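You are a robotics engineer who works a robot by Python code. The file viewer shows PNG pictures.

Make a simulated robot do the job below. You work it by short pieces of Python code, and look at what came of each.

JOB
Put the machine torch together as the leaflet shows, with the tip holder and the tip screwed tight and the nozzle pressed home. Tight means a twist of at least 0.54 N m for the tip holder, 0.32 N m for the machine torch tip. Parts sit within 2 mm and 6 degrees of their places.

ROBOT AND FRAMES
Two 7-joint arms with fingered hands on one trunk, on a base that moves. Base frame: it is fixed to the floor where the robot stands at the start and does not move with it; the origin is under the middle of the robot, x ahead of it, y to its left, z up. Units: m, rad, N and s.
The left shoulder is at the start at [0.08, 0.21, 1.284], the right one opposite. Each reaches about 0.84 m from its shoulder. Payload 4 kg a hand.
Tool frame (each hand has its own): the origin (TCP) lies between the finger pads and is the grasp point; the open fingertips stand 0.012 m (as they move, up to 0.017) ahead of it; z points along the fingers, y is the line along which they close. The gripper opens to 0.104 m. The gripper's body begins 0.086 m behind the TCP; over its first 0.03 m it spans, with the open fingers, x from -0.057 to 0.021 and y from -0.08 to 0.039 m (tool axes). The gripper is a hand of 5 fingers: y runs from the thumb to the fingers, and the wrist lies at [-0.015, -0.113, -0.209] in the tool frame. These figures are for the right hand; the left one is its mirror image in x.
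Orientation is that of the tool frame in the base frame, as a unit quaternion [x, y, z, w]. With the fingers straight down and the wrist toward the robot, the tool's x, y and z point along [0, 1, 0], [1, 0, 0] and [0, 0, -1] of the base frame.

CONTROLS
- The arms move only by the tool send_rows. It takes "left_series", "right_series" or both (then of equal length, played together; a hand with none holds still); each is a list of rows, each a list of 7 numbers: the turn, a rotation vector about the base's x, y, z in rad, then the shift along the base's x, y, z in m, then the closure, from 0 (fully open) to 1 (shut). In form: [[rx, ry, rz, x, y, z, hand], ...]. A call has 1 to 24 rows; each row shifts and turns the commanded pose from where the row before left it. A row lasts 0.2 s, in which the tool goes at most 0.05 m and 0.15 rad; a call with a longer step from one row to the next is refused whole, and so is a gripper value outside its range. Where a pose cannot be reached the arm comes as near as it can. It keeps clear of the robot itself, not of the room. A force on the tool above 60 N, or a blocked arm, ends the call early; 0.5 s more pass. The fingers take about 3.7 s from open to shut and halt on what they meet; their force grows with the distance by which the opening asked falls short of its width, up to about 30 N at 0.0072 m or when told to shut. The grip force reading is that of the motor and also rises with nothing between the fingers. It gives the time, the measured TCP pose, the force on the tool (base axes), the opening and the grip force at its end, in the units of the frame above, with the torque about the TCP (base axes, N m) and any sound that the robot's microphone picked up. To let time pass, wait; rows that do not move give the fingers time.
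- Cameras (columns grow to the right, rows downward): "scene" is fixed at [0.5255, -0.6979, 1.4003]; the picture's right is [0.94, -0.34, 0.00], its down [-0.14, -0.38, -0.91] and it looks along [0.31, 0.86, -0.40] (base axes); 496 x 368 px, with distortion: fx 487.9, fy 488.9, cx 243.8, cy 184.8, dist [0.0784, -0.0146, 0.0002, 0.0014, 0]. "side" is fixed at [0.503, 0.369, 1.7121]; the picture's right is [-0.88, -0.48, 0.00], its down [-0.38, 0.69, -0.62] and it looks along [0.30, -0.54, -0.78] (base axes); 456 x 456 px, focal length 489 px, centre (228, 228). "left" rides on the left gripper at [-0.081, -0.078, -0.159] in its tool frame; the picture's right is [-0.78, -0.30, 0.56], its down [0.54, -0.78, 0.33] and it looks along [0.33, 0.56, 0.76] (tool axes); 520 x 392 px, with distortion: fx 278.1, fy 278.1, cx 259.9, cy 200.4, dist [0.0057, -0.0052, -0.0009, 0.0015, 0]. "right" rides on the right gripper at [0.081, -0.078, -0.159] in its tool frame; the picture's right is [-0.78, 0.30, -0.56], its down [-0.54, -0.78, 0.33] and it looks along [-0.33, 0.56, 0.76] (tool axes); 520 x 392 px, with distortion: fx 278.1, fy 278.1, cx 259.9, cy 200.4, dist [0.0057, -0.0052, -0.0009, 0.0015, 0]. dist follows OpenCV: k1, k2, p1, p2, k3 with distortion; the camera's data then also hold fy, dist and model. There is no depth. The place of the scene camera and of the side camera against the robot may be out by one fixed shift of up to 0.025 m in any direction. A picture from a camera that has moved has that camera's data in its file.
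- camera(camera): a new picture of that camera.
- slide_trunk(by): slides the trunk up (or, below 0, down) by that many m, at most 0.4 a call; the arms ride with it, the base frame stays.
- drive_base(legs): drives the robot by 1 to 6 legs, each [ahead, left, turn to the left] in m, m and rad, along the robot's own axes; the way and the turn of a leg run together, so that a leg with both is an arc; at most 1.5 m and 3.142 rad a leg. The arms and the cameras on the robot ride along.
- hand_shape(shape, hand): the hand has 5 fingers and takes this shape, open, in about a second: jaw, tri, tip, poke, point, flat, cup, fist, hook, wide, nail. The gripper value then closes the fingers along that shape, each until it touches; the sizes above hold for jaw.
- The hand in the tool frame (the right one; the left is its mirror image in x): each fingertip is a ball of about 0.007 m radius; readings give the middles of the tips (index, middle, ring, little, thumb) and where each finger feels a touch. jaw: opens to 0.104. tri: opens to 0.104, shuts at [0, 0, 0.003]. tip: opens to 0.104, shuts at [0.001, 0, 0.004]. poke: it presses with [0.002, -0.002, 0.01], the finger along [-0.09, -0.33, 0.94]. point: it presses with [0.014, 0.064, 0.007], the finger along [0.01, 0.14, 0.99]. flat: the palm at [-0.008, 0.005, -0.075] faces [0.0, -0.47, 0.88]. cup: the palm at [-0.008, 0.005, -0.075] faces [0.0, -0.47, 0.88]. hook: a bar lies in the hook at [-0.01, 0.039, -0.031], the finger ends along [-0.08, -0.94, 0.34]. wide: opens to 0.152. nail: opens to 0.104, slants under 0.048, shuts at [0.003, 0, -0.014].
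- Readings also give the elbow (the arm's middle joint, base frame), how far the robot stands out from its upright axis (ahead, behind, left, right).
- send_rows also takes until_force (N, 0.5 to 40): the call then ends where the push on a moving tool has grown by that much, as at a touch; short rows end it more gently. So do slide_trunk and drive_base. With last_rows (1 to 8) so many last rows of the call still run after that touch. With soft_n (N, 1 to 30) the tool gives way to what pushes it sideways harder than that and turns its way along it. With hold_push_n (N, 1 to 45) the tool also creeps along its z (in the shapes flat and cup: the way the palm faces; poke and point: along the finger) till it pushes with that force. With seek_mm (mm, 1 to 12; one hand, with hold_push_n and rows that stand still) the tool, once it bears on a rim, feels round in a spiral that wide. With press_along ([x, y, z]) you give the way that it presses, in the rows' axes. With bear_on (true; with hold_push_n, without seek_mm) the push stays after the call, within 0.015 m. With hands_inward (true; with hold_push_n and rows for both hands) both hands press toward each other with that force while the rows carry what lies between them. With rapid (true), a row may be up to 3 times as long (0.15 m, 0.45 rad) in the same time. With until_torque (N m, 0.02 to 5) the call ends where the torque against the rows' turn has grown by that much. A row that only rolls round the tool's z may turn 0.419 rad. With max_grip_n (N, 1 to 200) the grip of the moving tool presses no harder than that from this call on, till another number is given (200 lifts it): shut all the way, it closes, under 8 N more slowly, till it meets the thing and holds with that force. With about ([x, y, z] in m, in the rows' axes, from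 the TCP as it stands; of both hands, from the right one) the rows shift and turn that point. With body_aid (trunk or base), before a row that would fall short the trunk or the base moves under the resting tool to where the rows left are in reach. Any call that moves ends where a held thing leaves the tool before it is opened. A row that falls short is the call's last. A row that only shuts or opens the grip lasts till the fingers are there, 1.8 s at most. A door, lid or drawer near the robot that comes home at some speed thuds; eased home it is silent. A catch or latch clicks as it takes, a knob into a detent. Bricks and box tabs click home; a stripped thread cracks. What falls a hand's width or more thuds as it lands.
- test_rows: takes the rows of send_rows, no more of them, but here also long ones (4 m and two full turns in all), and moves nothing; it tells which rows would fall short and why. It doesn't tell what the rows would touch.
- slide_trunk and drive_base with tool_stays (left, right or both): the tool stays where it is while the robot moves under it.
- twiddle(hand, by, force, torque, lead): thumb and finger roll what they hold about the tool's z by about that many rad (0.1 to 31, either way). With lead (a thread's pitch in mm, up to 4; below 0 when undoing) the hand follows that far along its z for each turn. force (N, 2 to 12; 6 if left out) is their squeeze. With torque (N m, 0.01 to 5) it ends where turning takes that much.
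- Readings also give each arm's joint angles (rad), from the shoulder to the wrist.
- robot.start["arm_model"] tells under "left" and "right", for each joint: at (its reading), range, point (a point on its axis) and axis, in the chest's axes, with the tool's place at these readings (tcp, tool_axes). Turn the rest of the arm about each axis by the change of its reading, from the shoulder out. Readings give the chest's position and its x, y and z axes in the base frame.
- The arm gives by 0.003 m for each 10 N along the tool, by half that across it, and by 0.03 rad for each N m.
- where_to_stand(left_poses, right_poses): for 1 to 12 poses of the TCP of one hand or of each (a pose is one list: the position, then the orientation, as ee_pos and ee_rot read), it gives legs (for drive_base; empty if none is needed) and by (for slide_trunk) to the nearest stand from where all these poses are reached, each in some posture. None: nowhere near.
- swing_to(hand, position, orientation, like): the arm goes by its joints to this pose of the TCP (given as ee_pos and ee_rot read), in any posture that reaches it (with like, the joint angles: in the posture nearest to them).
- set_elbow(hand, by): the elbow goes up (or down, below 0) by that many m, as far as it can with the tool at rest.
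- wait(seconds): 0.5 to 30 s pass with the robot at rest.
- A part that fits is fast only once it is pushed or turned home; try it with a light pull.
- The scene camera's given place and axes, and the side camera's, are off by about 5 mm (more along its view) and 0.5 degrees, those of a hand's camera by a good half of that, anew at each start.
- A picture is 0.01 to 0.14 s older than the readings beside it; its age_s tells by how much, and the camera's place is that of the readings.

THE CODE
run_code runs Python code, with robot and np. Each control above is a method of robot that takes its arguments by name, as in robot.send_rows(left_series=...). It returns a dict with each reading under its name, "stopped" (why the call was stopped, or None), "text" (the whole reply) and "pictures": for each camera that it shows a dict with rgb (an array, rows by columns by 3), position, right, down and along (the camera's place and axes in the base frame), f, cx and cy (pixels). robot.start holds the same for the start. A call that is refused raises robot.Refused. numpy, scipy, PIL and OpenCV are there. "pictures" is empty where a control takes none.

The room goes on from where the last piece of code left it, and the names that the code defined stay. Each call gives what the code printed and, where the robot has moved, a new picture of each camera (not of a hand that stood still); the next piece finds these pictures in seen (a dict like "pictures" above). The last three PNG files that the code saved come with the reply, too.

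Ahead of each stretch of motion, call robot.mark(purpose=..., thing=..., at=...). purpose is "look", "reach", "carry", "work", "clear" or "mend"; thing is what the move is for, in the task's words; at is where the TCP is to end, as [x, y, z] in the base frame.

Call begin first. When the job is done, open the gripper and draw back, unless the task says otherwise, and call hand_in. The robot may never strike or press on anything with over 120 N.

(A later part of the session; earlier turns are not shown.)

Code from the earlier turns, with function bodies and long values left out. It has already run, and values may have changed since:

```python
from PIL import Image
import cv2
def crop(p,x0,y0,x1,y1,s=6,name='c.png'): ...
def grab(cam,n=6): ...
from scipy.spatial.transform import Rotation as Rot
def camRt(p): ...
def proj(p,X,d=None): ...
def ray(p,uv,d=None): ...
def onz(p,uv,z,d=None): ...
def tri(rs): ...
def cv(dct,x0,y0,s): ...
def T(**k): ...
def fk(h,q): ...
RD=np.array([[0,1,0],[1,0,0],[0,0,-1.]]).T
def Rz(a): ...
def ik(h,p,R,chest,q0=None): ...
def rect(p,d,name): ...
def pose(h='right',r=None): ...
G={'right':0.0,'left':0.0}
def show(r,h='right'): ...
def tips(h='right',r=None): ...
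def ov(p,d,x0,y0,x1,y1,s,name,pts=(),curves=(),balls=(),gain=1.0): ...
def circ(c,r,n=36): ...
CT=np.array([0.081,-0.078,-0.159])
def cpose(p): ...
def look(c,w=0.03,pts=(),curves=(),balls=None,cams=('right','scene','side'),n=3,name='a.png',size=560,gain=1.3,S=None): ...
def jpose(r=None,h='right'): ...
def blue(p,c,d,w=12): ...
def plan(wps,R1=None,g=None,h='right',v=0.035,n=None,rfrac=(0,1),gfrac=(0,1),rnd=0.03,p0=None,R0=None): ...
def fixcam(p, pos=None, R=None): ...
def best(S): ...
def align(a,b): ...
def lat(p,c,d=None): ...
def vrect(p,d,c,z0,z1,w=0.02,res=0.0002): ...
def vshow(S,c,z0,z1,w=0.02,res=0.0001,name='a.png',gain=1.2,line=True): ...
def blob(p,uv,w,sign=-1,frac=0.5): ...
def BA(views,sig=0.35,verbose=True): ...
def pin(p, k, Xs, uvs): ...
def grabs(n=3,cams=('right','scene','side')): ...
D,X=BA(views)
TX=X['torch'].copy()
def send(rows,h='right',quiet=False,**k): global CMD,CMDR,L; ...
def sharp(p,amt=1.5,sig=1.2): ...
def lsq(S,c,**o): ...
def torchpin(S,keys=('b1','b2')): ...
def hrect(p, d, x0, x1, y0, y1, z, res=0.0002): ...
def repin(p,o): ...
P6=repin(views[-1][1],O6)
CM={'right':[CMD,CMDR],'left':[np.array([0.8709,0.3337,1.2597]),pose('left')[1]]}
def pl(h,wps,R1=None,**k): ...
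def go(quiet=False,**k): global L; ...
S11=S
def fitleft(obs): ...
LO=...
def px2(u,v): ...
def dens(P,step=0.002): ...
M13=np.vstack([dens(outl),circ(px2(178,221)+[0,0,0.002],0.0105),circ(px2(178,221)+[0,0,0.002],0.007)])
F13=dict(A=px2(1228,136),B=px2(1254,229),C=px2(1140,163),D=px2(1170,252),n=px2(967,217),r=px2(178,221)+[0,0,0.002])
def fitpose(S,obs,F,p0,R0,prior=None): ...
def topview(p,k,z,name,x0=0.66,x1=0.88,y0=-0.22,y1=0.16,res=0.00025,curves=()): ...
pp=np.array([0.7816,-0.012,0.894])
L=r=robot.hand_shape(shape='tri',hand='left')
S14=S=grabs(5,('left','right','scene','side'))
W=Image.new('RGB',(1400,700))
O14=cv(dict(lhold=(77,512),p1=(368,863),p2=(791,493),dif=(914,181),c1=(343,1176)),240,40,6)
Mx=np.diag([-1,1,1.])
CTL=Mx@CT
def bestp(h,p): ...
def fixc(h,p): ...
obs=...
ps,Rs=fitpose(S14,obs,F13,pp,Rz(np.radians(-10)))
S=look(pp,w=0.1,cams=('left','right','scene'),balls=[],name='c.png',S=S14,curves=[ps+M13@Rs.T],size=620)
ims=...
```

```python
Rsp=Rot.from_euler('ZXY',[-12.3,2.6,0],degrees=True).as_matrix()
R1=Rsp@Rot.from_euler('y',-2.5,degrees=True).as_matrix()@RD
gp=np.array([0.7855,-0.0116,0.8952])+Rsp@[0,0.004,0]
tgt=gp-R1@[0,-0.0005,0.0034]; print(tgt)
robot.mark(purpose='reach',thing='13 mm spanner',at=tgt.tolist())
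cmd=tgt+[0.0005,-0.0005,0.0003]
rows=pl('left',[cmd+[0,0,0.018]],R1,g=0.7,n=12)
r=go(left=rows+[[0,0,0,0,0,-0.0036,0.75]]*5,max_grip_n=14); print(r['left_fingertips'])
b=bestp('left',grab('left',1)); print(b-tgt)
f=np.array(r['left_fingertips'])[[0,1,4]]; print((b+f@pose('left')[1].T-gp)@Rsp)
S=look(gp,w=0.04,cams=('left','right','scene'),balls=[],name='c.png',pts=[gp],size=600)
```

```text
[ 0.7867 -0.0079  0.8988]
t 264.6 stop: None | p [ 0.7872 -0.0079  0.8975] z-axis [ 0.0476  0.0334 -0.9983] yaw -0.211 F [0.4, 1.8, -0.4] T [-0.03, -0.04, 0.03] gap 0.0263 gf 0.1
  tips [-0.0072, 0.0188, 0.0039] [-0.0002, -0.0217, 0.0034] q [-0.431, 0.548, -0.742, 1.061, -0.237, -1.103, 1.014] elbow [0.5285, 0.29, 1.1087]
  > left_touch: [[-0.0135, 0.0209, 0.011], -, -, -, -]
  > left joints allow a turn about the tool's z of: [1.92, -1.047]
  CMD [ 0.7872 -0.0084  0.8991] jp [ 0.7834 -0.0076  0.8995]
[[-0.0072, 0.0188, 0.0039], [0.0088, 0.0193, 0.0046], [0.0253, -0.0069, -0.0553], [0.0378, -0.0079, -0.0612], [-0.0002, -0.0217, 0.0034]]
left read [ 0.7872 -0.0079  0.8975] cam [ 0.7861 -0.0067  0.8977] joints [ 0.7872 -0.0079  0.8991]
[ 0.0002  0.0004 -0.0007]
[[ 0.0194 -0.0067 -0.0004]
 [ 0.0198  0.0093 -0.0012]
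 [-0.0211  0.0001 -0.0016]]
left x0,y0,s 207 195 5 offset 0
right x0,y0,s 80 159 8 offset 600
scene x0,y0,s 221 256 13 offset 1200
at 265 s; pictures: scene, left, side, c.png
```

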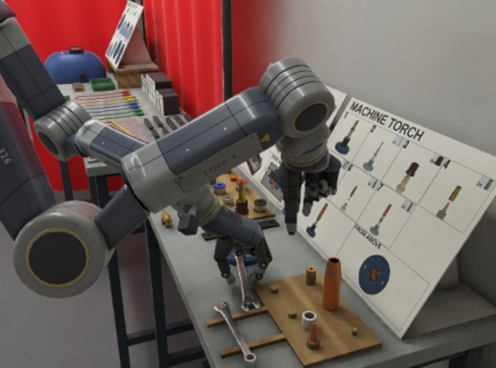

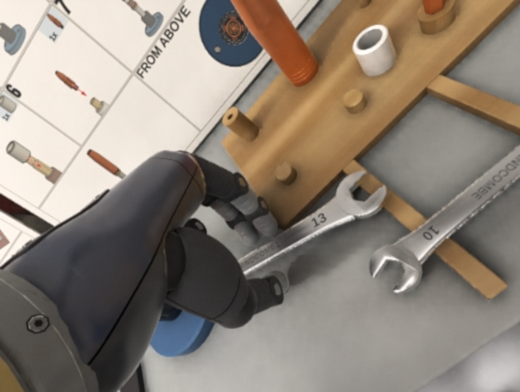

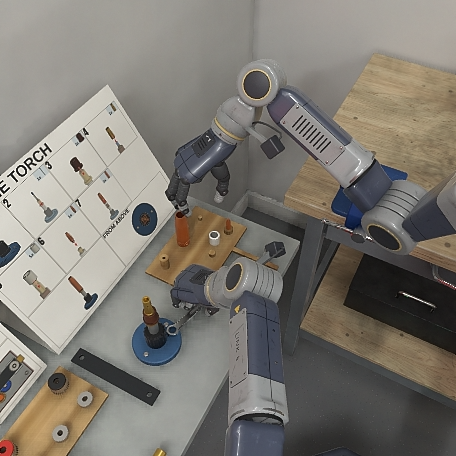

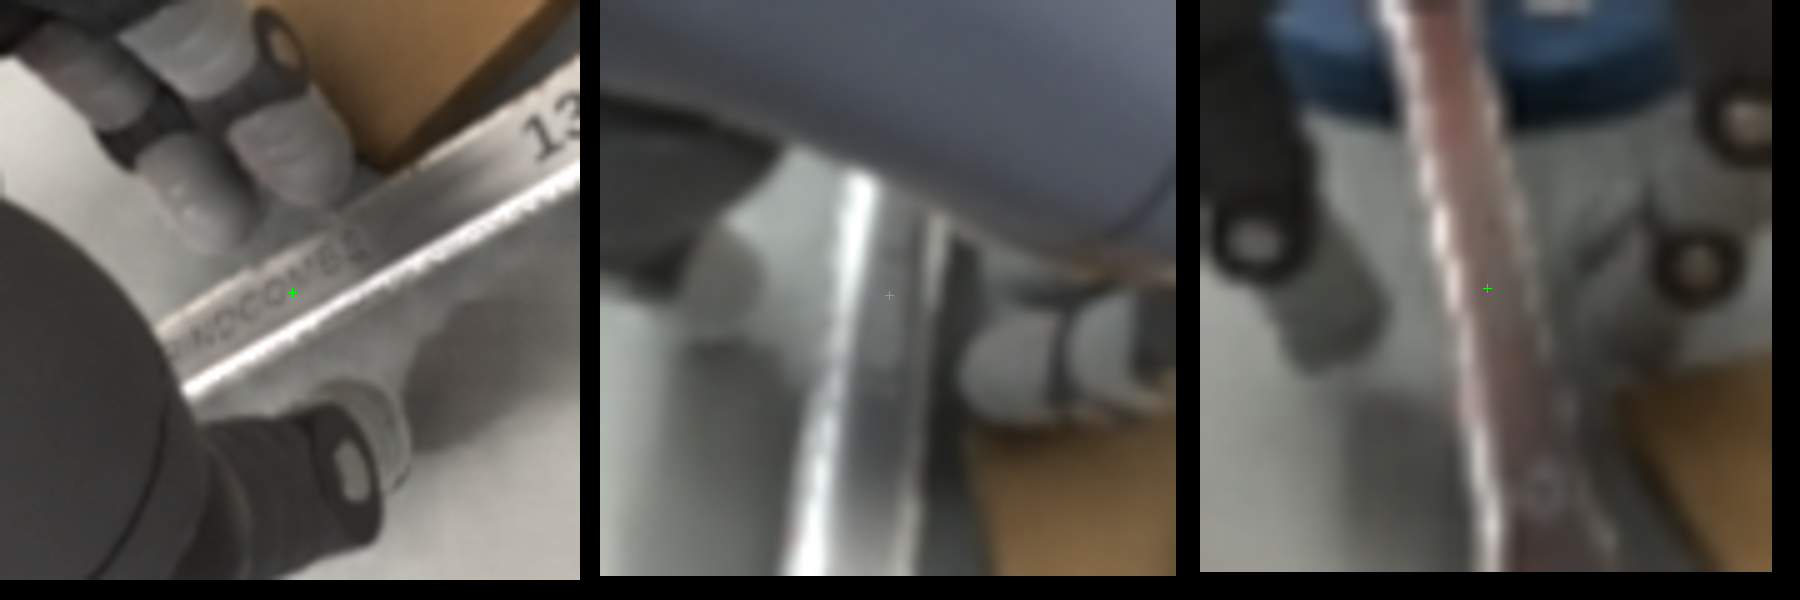

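```python
r=go(left=[[0,0,0,0.0003,0.001,0.0004,0.8],[0,0,0,0.0003,0.001,0.0003,0.85]]+[[0,0,0,0,0,0,1]]*8,max_grip_n=14); print(r['left_fingertips'])
S=look(gp,w=0.1,cams=('left','right','scene'),balls=[],name='b.png',curves=[ps+M13@Rs.T],size=620)
if sum(t is not None for t in r['left_touch'])>=3:
    robot.mark(purpose='carry',thing='13 mm spanner',at=[0.862,0.157,1.012])
    r=go(left=[[0,0,0,-0.0005,-0.0005,0.003,1]]*4+[[0,0,0,0,0,0,1]]*3); print(r['left_fingertips'])
    S=look(gp,w=0.1,cams=('left','right','scene'),balls=[],name='c.png',curves=[ps+[-0.002,-0.002,0.012]+M13@Rs.T],size=620)
```

```text
t 267.2 stop: None | p [ 0.788  -0.0063  0.8996] z-axis [ 0.0476  0.0333 -0.9983] yaw -0.213 F [-0.3, -0.4, 0.8] T [0.03, 0.0, 0.0] gap 0.0147 gf 14.2
  tips [-0.0074, 0.013, 0.0024] [-0.0009, -0.0097, 0.0015] q [-0.424, 0.543, -0.74, 1.072, -0.236, -1.105, 1.004] elbow [0.5265, 0.2926, 1.1075]
  > left_mean force: [-0.17, -0.03, 0.9]
  > left_touch: [[-0.0079, 0.0078, 0.0022], [0.009, 0.0078, 0.0032], -, -, [-0.001, -0.0047, 0.0033]]
  > right_mean force: [0.09, 0.04, -0.17]
  > left joints allow a turn about the tool's z of: [1.92, -1.047]
  CMD [ 0.7878 -0.0064  0.8998] jp [ 0.7835 -0.006   0.9007]
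[[-0.0074, 0.013, 0.0024], [0.0081, 0.0133, 0.0027], [0.0249, -0.0048, -0.0658], [0.0365, -0.0047, -0.0699], [-0.0009, -0.0097, 0.0015]]
left x0,y0,s 124 108 2 offset 0
right x0,y0,s 27 106 3 offset 620
scene x0,y0,s 187 222 5 offset 1240
t 268.3 stop: stopped in row 5 (left hand): the held thing left the tool; the commanded pose is now the measured one | p [ 0.7858 -0.0082  0.9099] z-axis [ 0.0476  0.0333 -0.9983] yaw -0.213 F [0.5, 0.3, 0.0] T [0.03, 0.01, 0.0] gap 0.0038 gf 0.1
  tips [-0.0078, 0.0074, 0.0037] [-0.001, -0.0026, 0.0011] q [-0.41, 0.555, -0.768, 1.107, -0.216, -1.143, 1.002] elbow [0.5334, 0.294, 1.1123]
  > left joints allow a turn about the tool's z of: [2.094, -1.222]
  > stopped in row 5 (left hand): the held thing left the tool; the commanded pose is now the measured one
  CMD [ 0.7858 -0.0082  0.9099] jp [ 0.7816 -0.0085  0.9122]
[[-0.0078, 0.0074, 0.0037], [0.0086, 0.0071, 0.0022], [0.0248, -0.0054, -0.0601], [0.0359, -0.0088, -0.0653], [-0.001, -0.0026, 0.0011]]
left x0,y0,s 140 121 2 offset 0
right x0,y0,s 27 106 3 offset 620
scene x0,y0,s 187 222 5 offset 1240
at 268 s; pictures: scene, left, side, b.png, c.png
```

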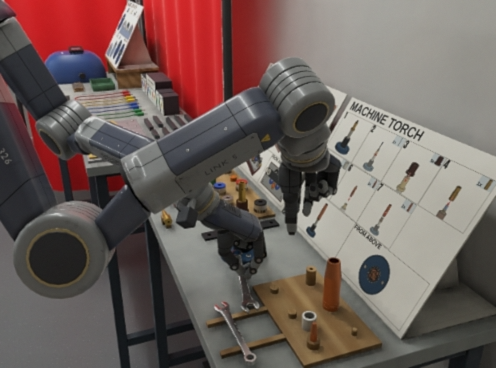

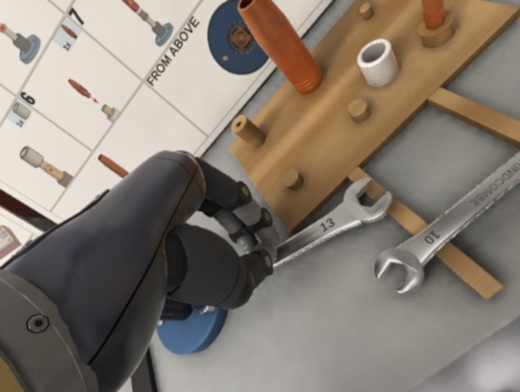

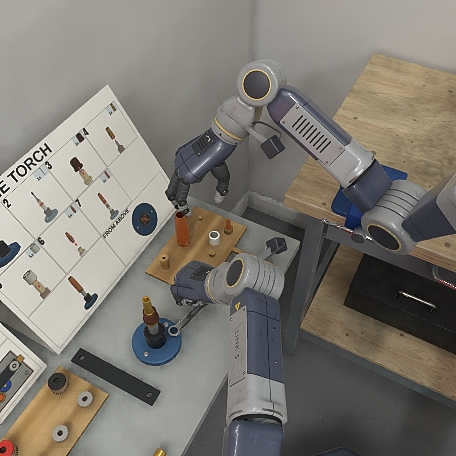

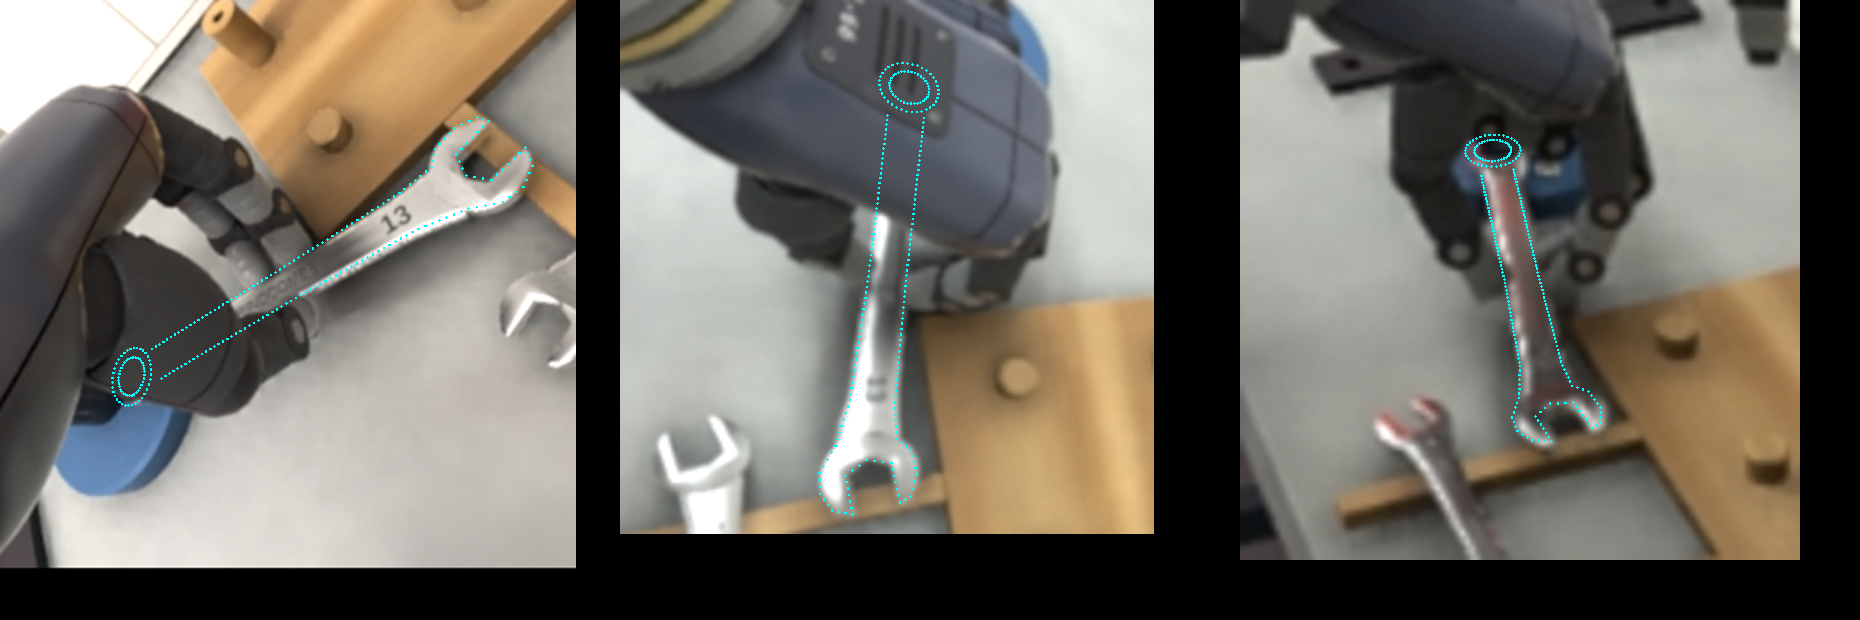

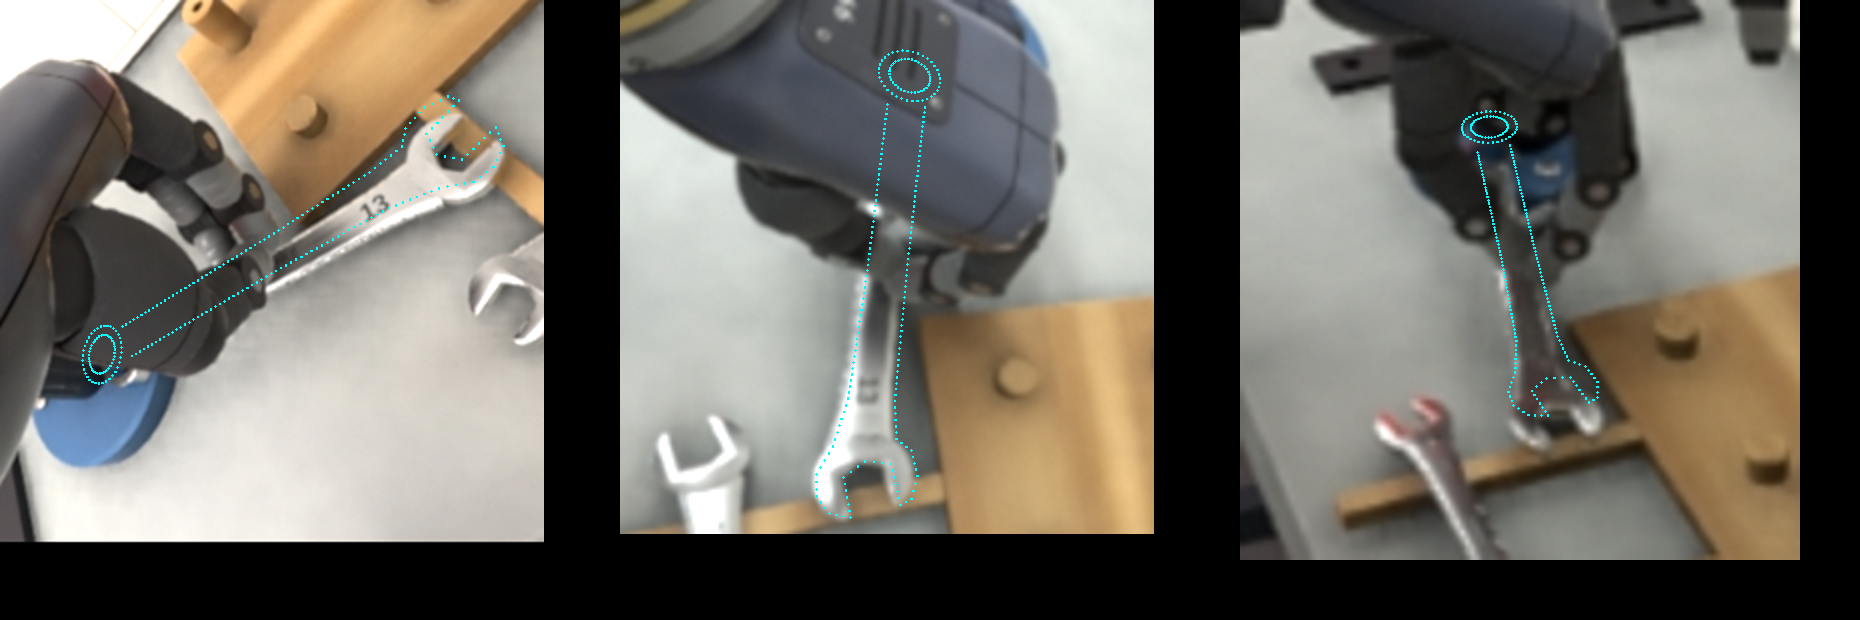

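```python
S15=S=grabs(5,('left','right','scene','side')); S['left']=fixc('left',S['left']); S['right']=fixc('right',S['right'])
ims=[np.array(topview(sharp(S[c],1),c,0.896,None,0.75,0.815,-0.11,0.09,0.000167)) for c in ('left','right','scene','side')]
Image.fromarray(np.vstack(ims)).save('a.png')
```

```text
left read [ 0.7858 -0.0082  0.9099] cam [ 0.7854 -0.0075  0.9127] joints [ 0.7854 -0.0088  0.9118]
right read [ 0.836  -0.1107  1.0602] cam [ 0.8346 -0.1102  1.0607] joints [ 0.8348 -0.1109  1.06  ]
at 268 s; pictures: a.png
```

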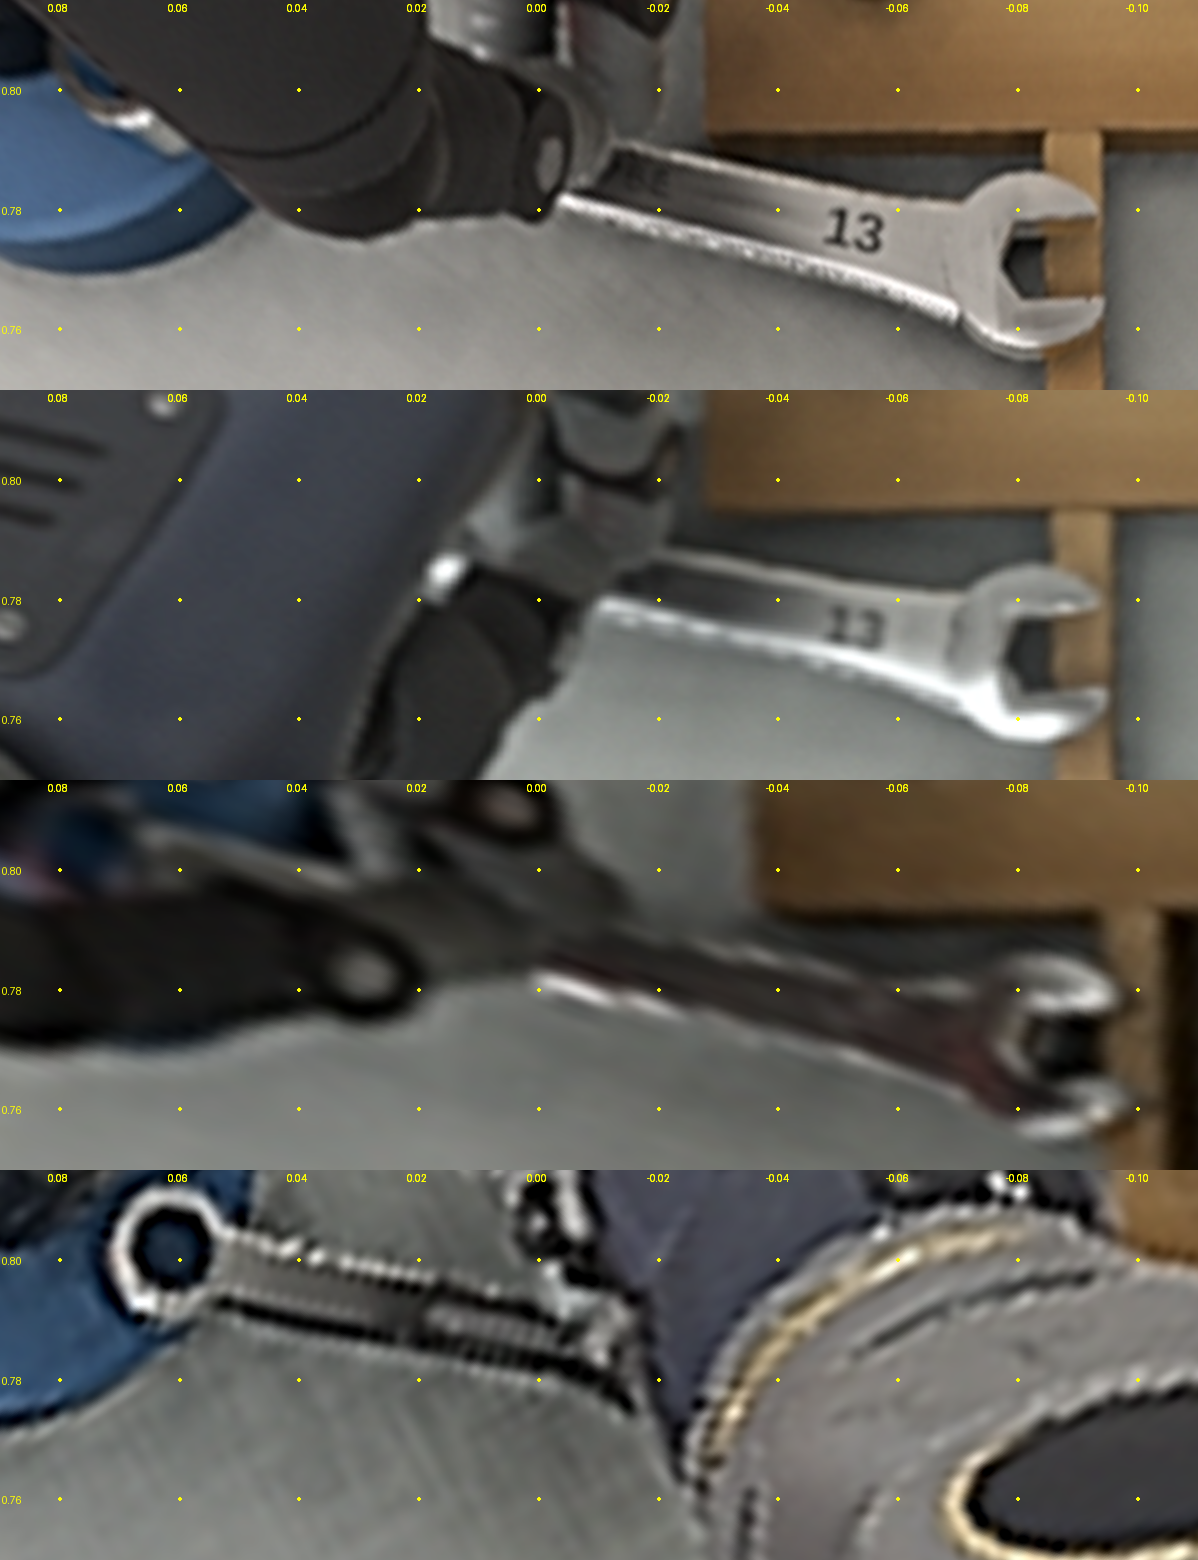

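```python
robot.mark(purpose='mend',thing='13 mm spanner',at=[0.786,-0.003,0.897])
CM['left']=[np.array([0.7858,-0.0084,0.9118]),R1]
r=go(left=[[0,0,0,0,0.001,-0.0006,1]]*4+[[0,0,0,0,0,-0.0006,1]]*12,until_force=2); print(r['left_fingertips'])
for i in range(4):
    L=r=robot.wait(seconds=0.5); print(r['left_touch'],r['left_mean force'])
b=bestp('left',grab('left',1)); print(b)
for t in r['left_touch']:
    if t: print(b+pose('left')[1]@t)
```

```text
t 270.1 stop: stopped in row 6 (left hand): the force on the tool changed by as much as was asked; the commanded pose now lies on the row's line, as far along as the tool got | p [ 0.7851 -0.0036  0.9091] z-axis [ 0.0464  0.0349 -0.9983] yaw -0.212 F [-0.3, 0.1, 0.1] T [0.01, -0.03, 0.01] gap 0.0001 gf 3.1
  tips [-0.0088, 0.0046, 0.0033] [0.0004, -0.0037, 0.0032] q [-0.4, 0.545, -0.766, 1.114, -0.22, -1.14, 0.995] elbow [0.5286, 0.3006, 1.1114]
  > left joints allow a turn about the tool's z of: [2.094, -1.222]
  > stopped in row 6 (left hand): the force on the tool changed by as much as was asked; the commanded pose now lies on the row's line, as far along as the tool got
  CMD [ 0.7858 -0.0044  0.9091] jp [ 0.7819 -0.0044  0.9104]
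[[-0.0088, 0.0046, 0.0033], [0.0087, 0.0037, 0.004], [0.0262, -0.0056, -0.0605], [0.0354, -0.0073, -0.0668], [0.0004, -0.0037, 0.0032]]
Traceback (most recent call last):
  File "code64", line 6, in <module>
    L=r=robot.wait(seconds=0.5); print(r['left_touch'],r['left_mean force'])
                                       ~^^^^^^^^^^^^^^
KeyError: 'left_touch'
at 271 s; pictures: scene, left, side
```

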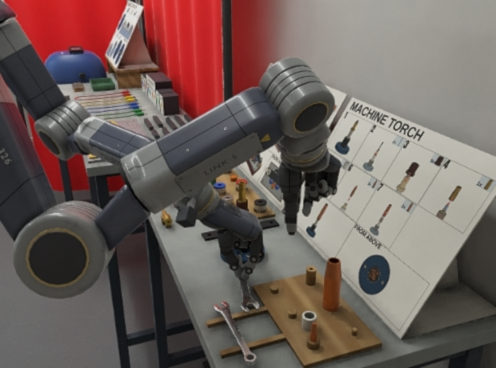

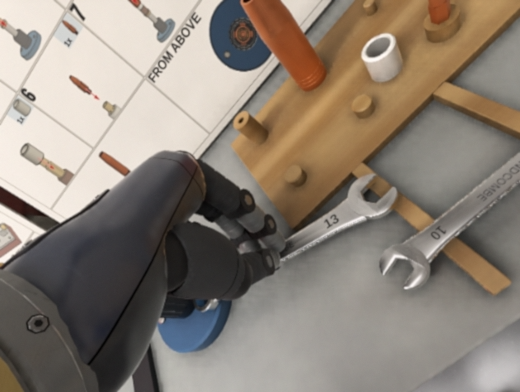

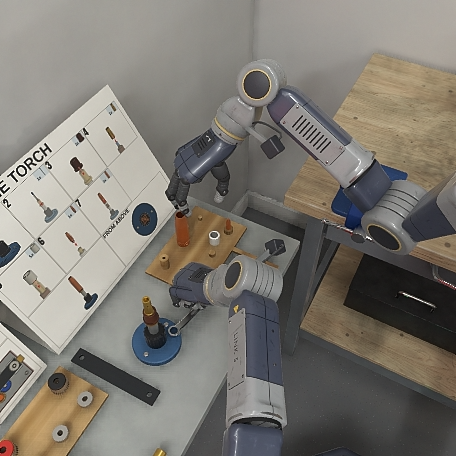

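```python
def feel(h,n=4):
    global L
    T=[];F=[]
    for i in range(n):
        L=r=robot.wait(seconds=0.5); F.append(r[h+'_mean force']+r[h+'_torque']); T.append([t if t else [np.nan]*3 for t in r.get(h+'_touch',[None]*5)])
    T=np.array(T); cnt=np.isfinite(T[:,:,0]).sum(0); m=np.nansum(T,0)/np.maximum(cnt,1)[:,None]; m[cnt==0]=np.nan
    print('F,T',np.mean(F,0).round(3),'gap',r[h+'_finger_gap'],'gf',r[h+'_finger_force']); print('touch',m[[0,1,4]].round(4).tolist(),cnt); print('tips ',np.array(r[h+'_fingertips'])[[0,1,4]].tolist()); return m
r=go(left=[[0,0,0,0,0,-0.0007,1]]*3)
m=feel('left',3); b=bestp('left',grab('left',1)); print(b,b+m@pose('left')[1].T)
```

```text
t 271.3 stop: None | p [ 0.7852 -0.0034  0.9086] z-axis [ 0.0476  0.0334 -0.9983] yaw -0.211 F [-0.8, -0.5, 3.3] T [0.04, -0.02, 0.0] gap 0.0001 gf 3.0
  tips [-0.0089, 0.0042, 0.004] [0.0004, -0.0037, 0.0032] q [-0.398, 0.545, -0.768, 1.112, -0.222, -1.136, 0.995] elbow [0.5286, 0.3006, 1.1114]
  > left_touch: [-, [0.0094, 0.001, 0.0084], -, -, -]
  > left joints allow a turn about the tool's z of: [2.094, -1.222]
  CMD [ 0.7858 -0.0044  0.907 ] jp [ 0.7826 -0.0041  0.9101]
F,T [-0.407 -0.697  2.877  0.03  -0.003 -0.003] gap 0.0001 gf 3.7
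touch [[nan, nan, nan], [0.0101, -0.0003, 0.008], [nan, nan, nan]] [0 3 0 0 0]
tips  [[-0.0089, 0.0042, 0.004], [0.0087, 0.003, 0.0032], [0.0004, -0.0037, 0.0032]]
left read [ 0.7853 -0.0034  0.9087] cam [ 0.7855 -0.0052  0.9091] joints [ 0.7864 -0.0043  0.9097]
[ 0.7857 -0.0043  0.9092] [[   nan    nan    nan]
 [0.7879 0.0059 0.9016]
 [   nan    nan    nan]
 [   nan    nan    nan]
 [   nan    nan    nan]]
at 273 s; pictures: scene, side
```

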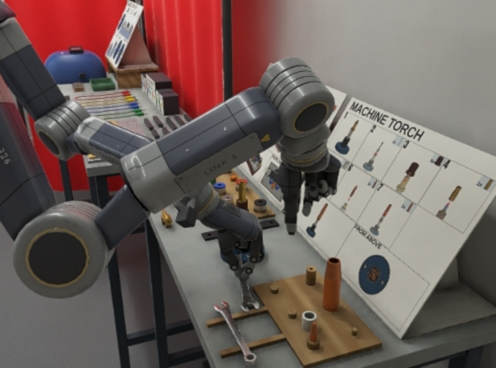

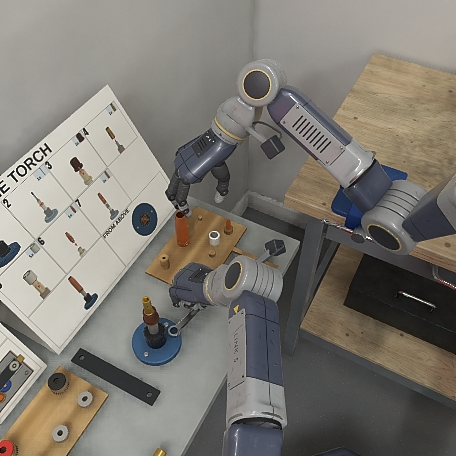

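```python
Rsp=Rot.from_euler('ZXY',[-11.5,3.0,0],degrees=True).as_matrix(); ps=np.array([0.7838,-0.012,0.8988]); Rs=Rsp
R1=Rsp@Rot.from_euler('y',-2.5,degrees=True).as_matrix()@RD
gp=np.array([0.7838,-0.012,0.8946])+Rsp@[0,0.010,0]
tgt=gp-R1@[0,-0.0015,0.0036]; print(tgt)
cmd=tgt+[0.0003,-0.0004,0.0002]
r=go(left=[[0,0,0,0,0,0.003,1.0],[0,0,0,0,0,0.001,0.85],[0,0,0,0,0,0,0.77]],quiet=True,max_grip_n=7)
r=go(left=pl('left',[cmd],R1,n=5))
b=bestp('left',grab('left',1)); print(b-tgt)
f=np.array(r['left_fingertips'])[[0,1,4]]; print((b+f@pose('left')[1].T-gp)@Rsp)
S=look(gp,w=0.05,cams=('left','right','scene'),balls=[],name='b.png',curves=[ps+M13@Rs.T],size=620)
r=go(left=[[0,0,0,0,0,0,1]]*6,max_grip_n=7,quiet=True)
m=feel('left',2); m=feel('left',3)
S=look(gp,w=0.05,cams=('left','right','scene'),balls=[],name='c.png',curves=[ps+M13@Rs.T],size=620)
```

```text
[ 0.7871 -0.0027  0.8988]
t 275.5 stop: None | p [ 0.7881 -0.0028  0.8995] z-axis [ 0.0449  0.0367 -0.9983] yaw -0.202 F [-0.4, -0.5, 0.5] T [0.01, 0.02, 0.01] gap 0.025 gf 0.1
  tips [-0.0085, 0.0189, 0.0039] [0.0004, -0.0207, 0.0028] q [-0.407, 0.545, -0.764, 1.077, -0.229, -1.114, 1.016] elbow [0.5267, 0.296, 1.1107]
  > left joints allow a turn about the tool's z of: [1.92, -1.047]
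  CMD [ 0.7874 -0.0031  0.899 ] jp [ 0.784  -0.0029  0.9   ]
left read [ 0.7881 -0.0028  0.8995] cam [ 0.788  -0.0027  0.8993] joints [ 0.7878 -0.0032  0.8996]
[ 0.0009 -0.0002  0.0007]
[[ 0.0213 -0.0085  0.0012]
 [ 0.0216  0.0083  0.0011]
 [-0.0183  0.0004  0.0008]]
left x0,y0,s 194 186 4 offset 0
right x0,y0,s 70 147 7 offset 620
scene x0,y0,s 213 248 11 offset 1240
F,T [ 0.025 -0.275  0.49   0.02  -0.005  0.03 ] gap 0.0079 gf 6.7
touch [[-0.0084, 0.0062, 0.0029], [0.0087, 0.0066, 0.0035], [0.0002, -0.0068, 0.0042]] [2 2 0 0 2]
tips  [[-0.0085, 0.0127, 0.0039], [0.0089, 0.0105, 0.0034], [0.0001, -0.0131, 0.0027]]
F,T [-0.083 -0.29   0.227  0.01  -0.027 -0.02 ] gap 0.0079 gf 6.6
touch [[-0.0075, 0.0063, 0.003], [0.009, 0.0063, 0.004], [0.0001, -0.0071, 0.0039]] [3 3 0 0 3]
tips  [[-0.0085, 0.0127, 0.0039], [0.0089, 0.0105, 0.0034], [0.0001, -0.0131, 0.0027]]
left x0,y0,s 193 186 4 offset 0
right x0,y0,s 70 147 7 offset 620
scene x0,y0,s 213 248 11 offset 1240
at 280 s; pictures: scene, left, side, b.png, c.png
```

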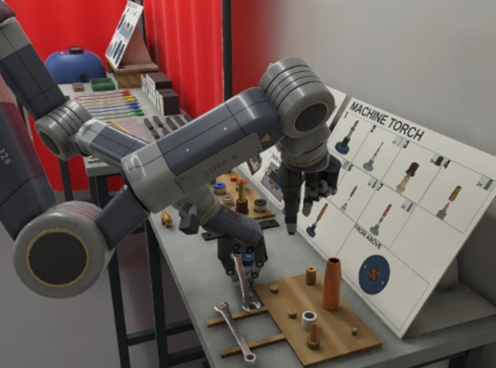

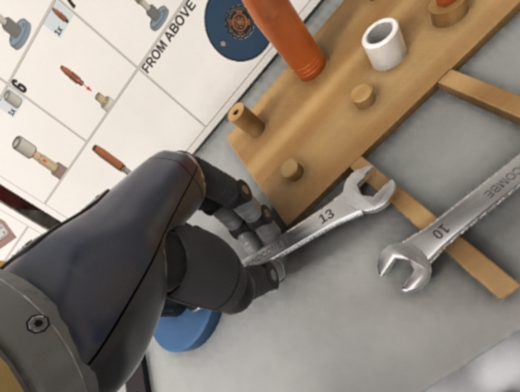

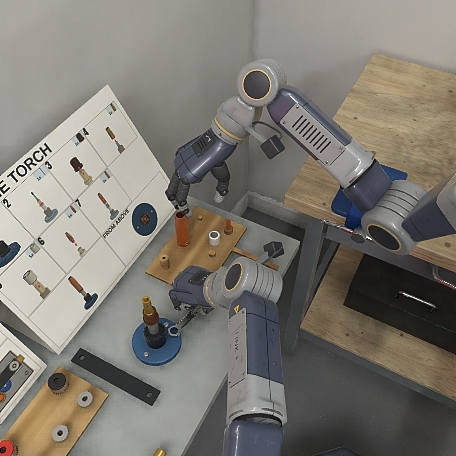

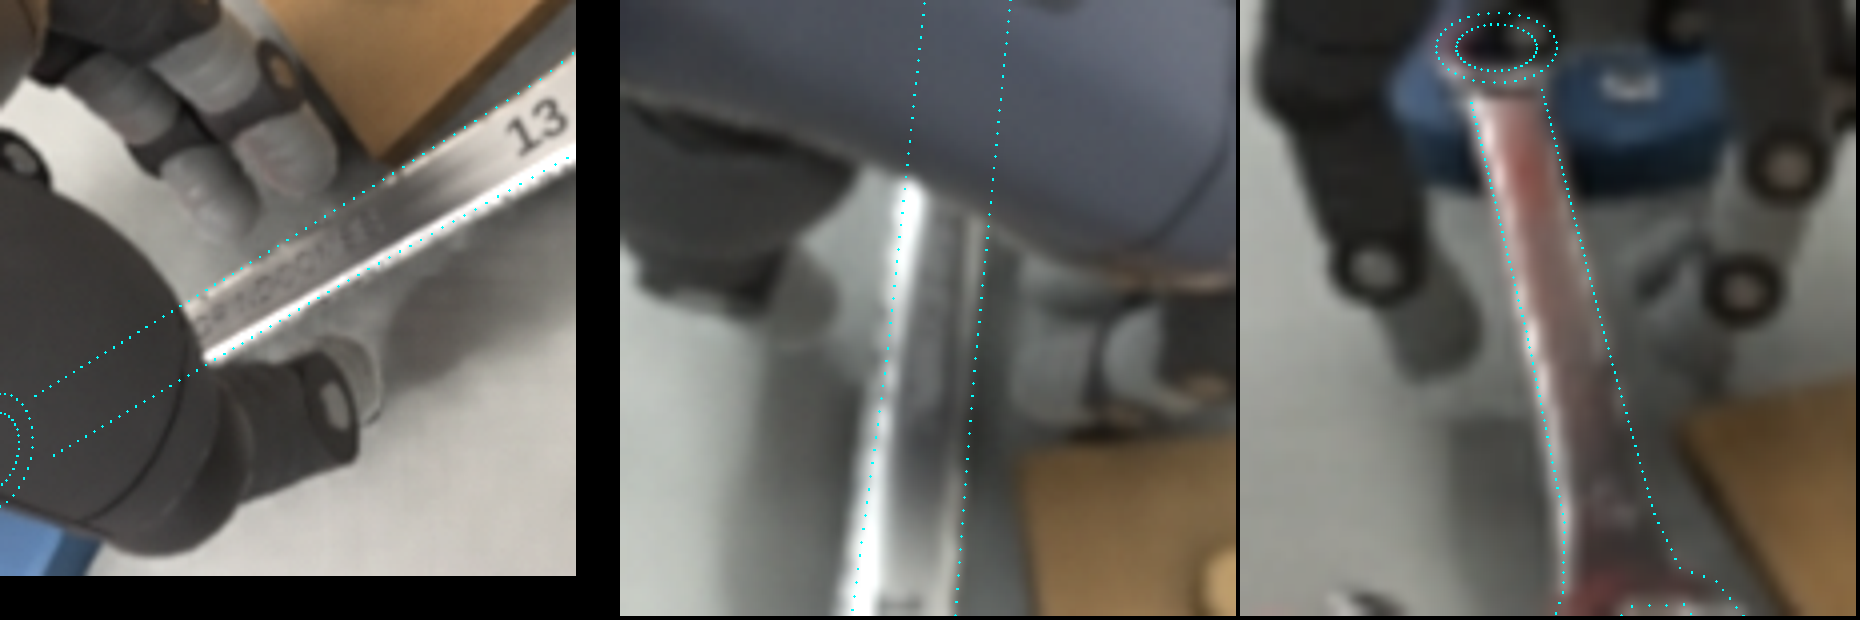

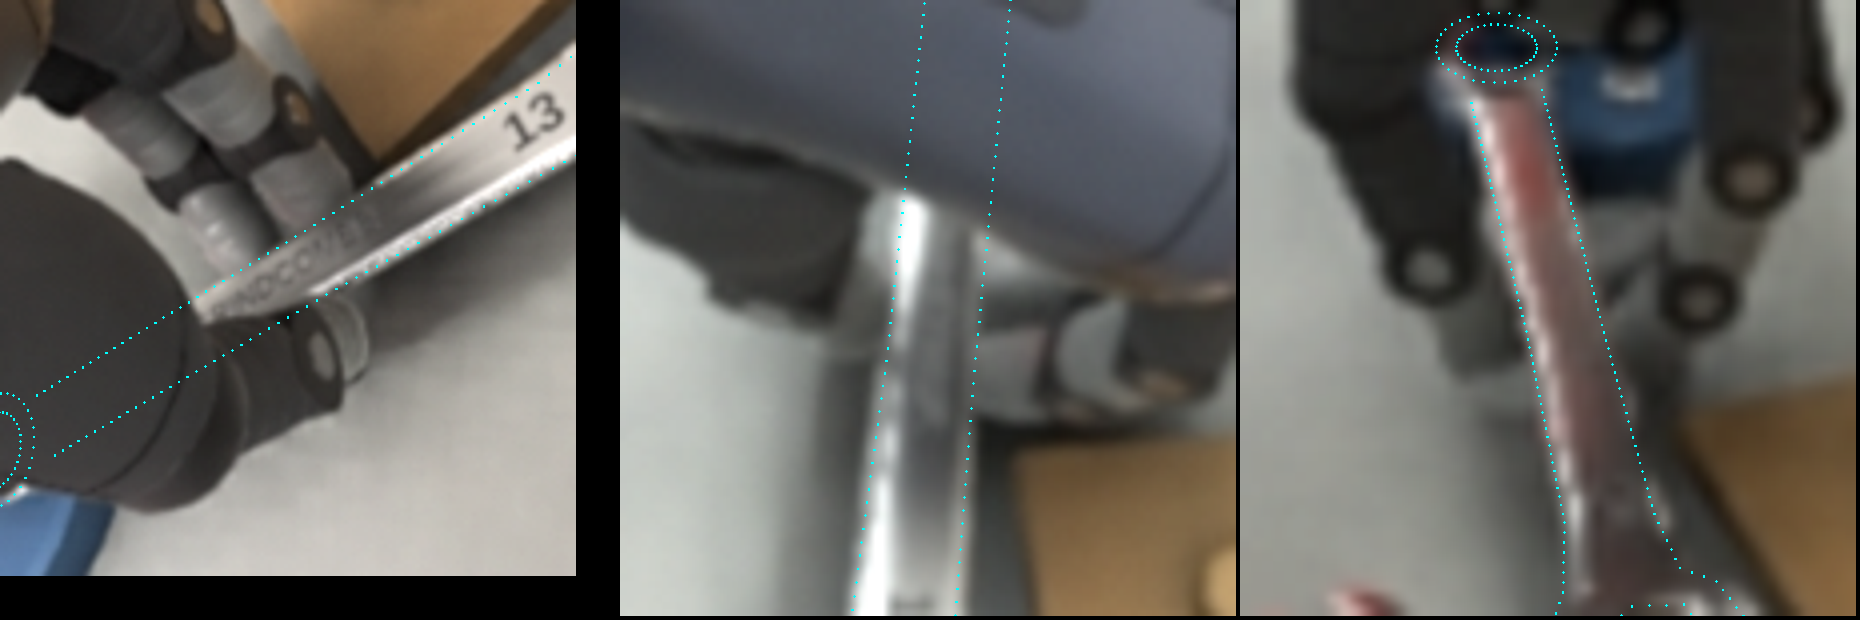

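```python
a0=S['left']
robot.mark(purpose='carry',thing='13 mm spanner',at=[0.864,0.16,1.012])
r=go(left=[[0,0,0,0,0,0.0015,1]]*4,quiet=True); print(r['stopped'])
m=feel('left',2); a1=grab('left',3)
L=robot.wait(seconds=4.0)
m=feel('left',2); a2=grab('left',3)
def trio(ps_,box,s,name):
    w,h=(box[2]-box[0])*s,(box[3]-box[1])*s; W=Image.new('RGB',(w*len(ps_),h))
    for i,p in enumerate(ps_): W.paste(Image.fromarray(p['rgb']).crop(box).resize((w,h),Image.BICUBIC),(w*i,0))
    W.save(name)
trio([a0,a1,a2],(225,155,405,305),4,'a.png')
def shift(a,b,box):
    f=lambda p:cv2.cvtColor(p['rgb'],cv2.COLOR_RGB2GRAY).astype(np.float32)
    A=f(a)[box[1]:box[3],box[0]:box[2]]; W=np.array([[1,0,box[0]],[0,1,box[1]]],np.float32)
    m=cv2.matchTemplate(f(b)[box[1]-12:box[3]+12,box[0]-12:box[2]+12],A,cv2.TM_CCOEFF_NORMED); j,i=np.unravel_index(m.argmax(),m.shape); W[:,2]+=[i-12,j-12]
    cc,W=cv2.findTransformECC(A,f(b),W,cv2.MOTION_TRANSLATION,(3,100,1e-5),None,1); return (W[:,2]-box[:2]).round(2),round(cc,2)
print(shift(a0,a1,(318,208,336,223)),shift(a0,a2,(318,208,336,223)))
```

```text
None
F,T [-0.05  -0.13  -0.455  0.005  0.01   0.   ] gap 0.0077 gf 6.6
touch [[-0.0092, 0.0072, 0.0034], [0.0086, 0.0059, 0.0048], [-0.0004, -0.007, 0.0038]] [2 2 0 0 2]
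tips  [[-0.0087, 0.0125, 0.004], [0.0089, 0.0105, 0.0034], [0.0001, -0.0131, 0.0027]]
F,T [-0.21   0.135 -0.555  0.025  0.02   0.   ] gap 0.0081 gf 6.9
touch [[-0.0092, 0.0064, 0.0028], [0.0091, 0.0055, 0.0044], [0.0008, -0.0073, 0.0032]] [2 2 0 0 2]
tips  [[-0.0089, 0.0114, 0.0041], [0.0089, 0.0105, 0.0034], [0.0015, -0.0133, 0.0029]]
(array([ 0.66, -0.43]), 0.97) (array([0.65, 1.71]), 0.99)
at 287 s; pictures: scene, left, side
```

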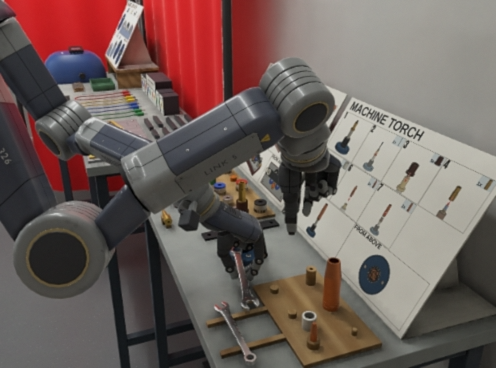

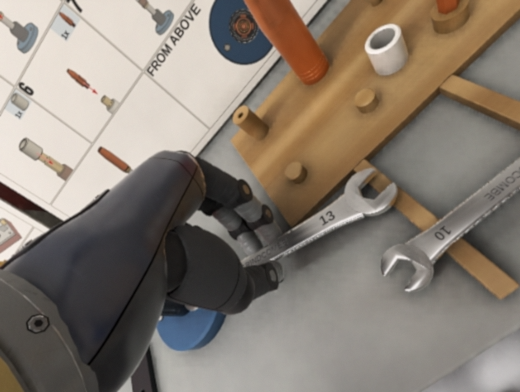

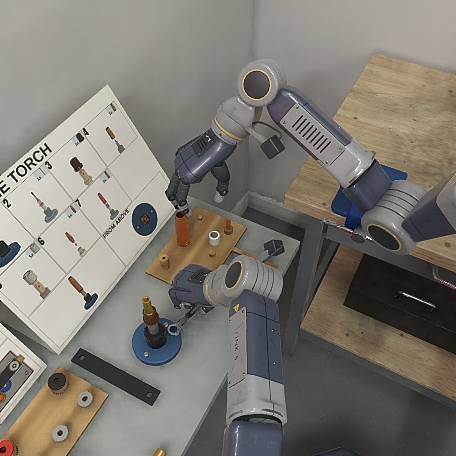

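```python
prev=a2
for i in range(3):
    L=r=robot.wait(seconds=4.0); a3=grab('left',3); print(r['stopped'],shift(prev,a3,(318,208,336,225)),shift(prev,a3,(350,172,396,218)),r.get('left_touch'),r['left_finger_force']); prev=a3
trio([a0,a2,a3],(225,155,405,305),4,'a.png')
```

```text
None (array([-0.09, -1.25]), 0.99) (array([-0.66, -1.91]), 0.99) [[-0.0085, 0.0058, 0.0022], [0.0089, 0.006, 0.0048], None, None, [0.0007, -0.0075, 0.0039]] 6.9
None (array([-0.  , -0.01]), 1.0) (array([ 0.  , -0.01]), 1.0) [[-0.0094, 0.0061, 0.0027], [0.0094, 0.0052, 0.004], None, None, [0.0002, -0.0073, 0.0038]] 6.7
None (array([-0.01,  0.01]), 1.0) (array([ 0.01, -0.  ]), 1.0) [[-0.0094, 0.006, 0.0033], [0.0097, 0.006, 0.0043], None, None, [0.0002, -0.0068, 0.0041]] 7.4
at 299 s; pictures: scene, side
```

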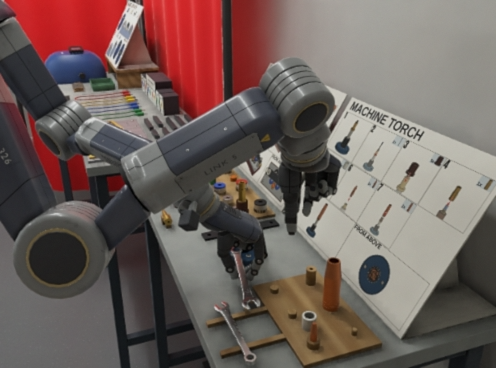

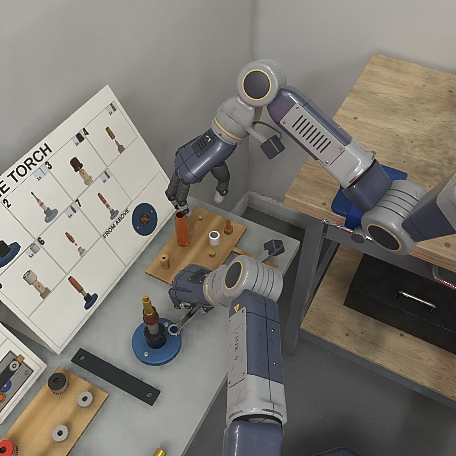

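```python
J13=np.array([0.002,-0.0735,-0.003])
b=bestp('left',a3); Rh=CM['left'][1]
o_t=Rh.T@(ps+[0.0008,0,0.006]-b); R_t=Rh.T@Rs; print(o_t)
def sp_target(yaw,back,z,J=None):
    Rw=Rz(np.radians(yaw)); jd=Rz(np.radians(yaw+15))@[0,-1,0]
    o=np.r_[TX[:2],z]-back*jd-Rw@J13; Rn=Rw@R_t.T; return o-Rn@o_t,Rn
tgt,Rn=sp_target(-31.5,0.022,1.009); print(tgt)
rows=pl('left',[CM['left'][0]+[-0.004,-0.002,0.02],[0.762,0.02,0.98],[0.768,0.065,1.075],np.r_[tgt[:2],1.075],tgt],Rn,n=24,rfrac=(0.3,0.85),rnd=0.03)
print(robot.test_rows(left_series=rows)['text'])
r=go(left=rows)
S=grabs(5,('left','right','scene','side')); S['left']=fixc('left',S['left']); S['right']=fixc('right',S['right'])
print(shift(a3,S['left'],(318,208,336,225)))
def hexa(c,ang,af=0.013): R=af/np.sqrt(3); return dens(np.array([np.array(c)+R*np.array([np.cos(t),np.sin(t),0]) for t in np.radians(ang+60*np.arange(7))]),0.001)
def tv(S,z,c=TX,w=0.035,curves=(),name='a.png',res=0.0001,cams=('left','right','side'),off=(0,0)):
    ims=[np.array(topview(sharp(S[k],1),k,z,None,c[0]+off[0]-w,c[0]+off[0]+w,c[1]+off[1]-w,c[1]+off[1]+w,res,curves)) for k in cams]; Image.fromarray(np.hstack(ims)).save(name)
tv(S,1.012,w=0.03,off=(0.005,0.015),curves=[hexa(TX,13.5)])
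vshow({k:S[k] for k in ('left','right','scene')},TX+[0.004,0.012,0],0.98,1.05,w=0.03,name='b.png')
```

```text
left read [ 0.7865 -0.003   0.9036] cam [ 0.7855 -0.0012  0.9038] joints [ 0.7876 -0.0031  0.9053]
[-0.0097  0.     -0.0011]
[0.8686 0.1833 1.0109]
every row is in reach
left fingertips at the last pose, as now bent (base frame): [[0.872, 0.17, 1.007], [0.882, 0.186, 1.007], [0.875, 0.21, 1.076], [0.88, 0.22, 1.081], [0.857, 0.191, 1.007]]
t 304.5 stop: None | p [0.8668 0.1834 1.0109] z-axis [ 0.0272 -0.0237 -0.9994] yaw -0.540 F [-0.9, -0.2, -0.6] T [0.0, 0.01, 0.0] gap 0.0078 gf 6.9
  tips [-0.0089, 0.0114, 0.0041] [0.0005, -0.0125, 0.0036] q [0.185, 0.49, -0.546, 1.482, 0.363, -1.222, -0.145] elbow [0.5122, 0.3743, 1.0992]
  > left_touch: [[-0.0085, 0.0058, 0.0027], [0.0087, 0.0064, 0.0045], -, -, [0.0004, -0.0074, 0.0038]]
  > left joints allow a turn about the tool's z of: [1.92, -2.618]
  CMD [0.8686 0.1833 1.0109] jp [0.8629 0.1845 1.0112]
left read [0.8668 0.1834 1.0109] cam [0.8667 0.1835 1.0112] joints [0.8667 0.1842 1.0108]
right read [ 0.8362 -0.1102  1.0601] cam [ 0.835  -0.1098  1.0608] joints [ 0.8348 -0.1099  1.0597]
(array([-0.06,  0.04]), 0.9)
left lateral [-0.6054 -0.7959] centre px 300
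right lateral [ 0.9179 -0.3969] centre px 900
scene lateral [ 0.9412 -0.3378] centre px 1500
at 305 s; pictures: scene, left, side, a.png, b.png
```

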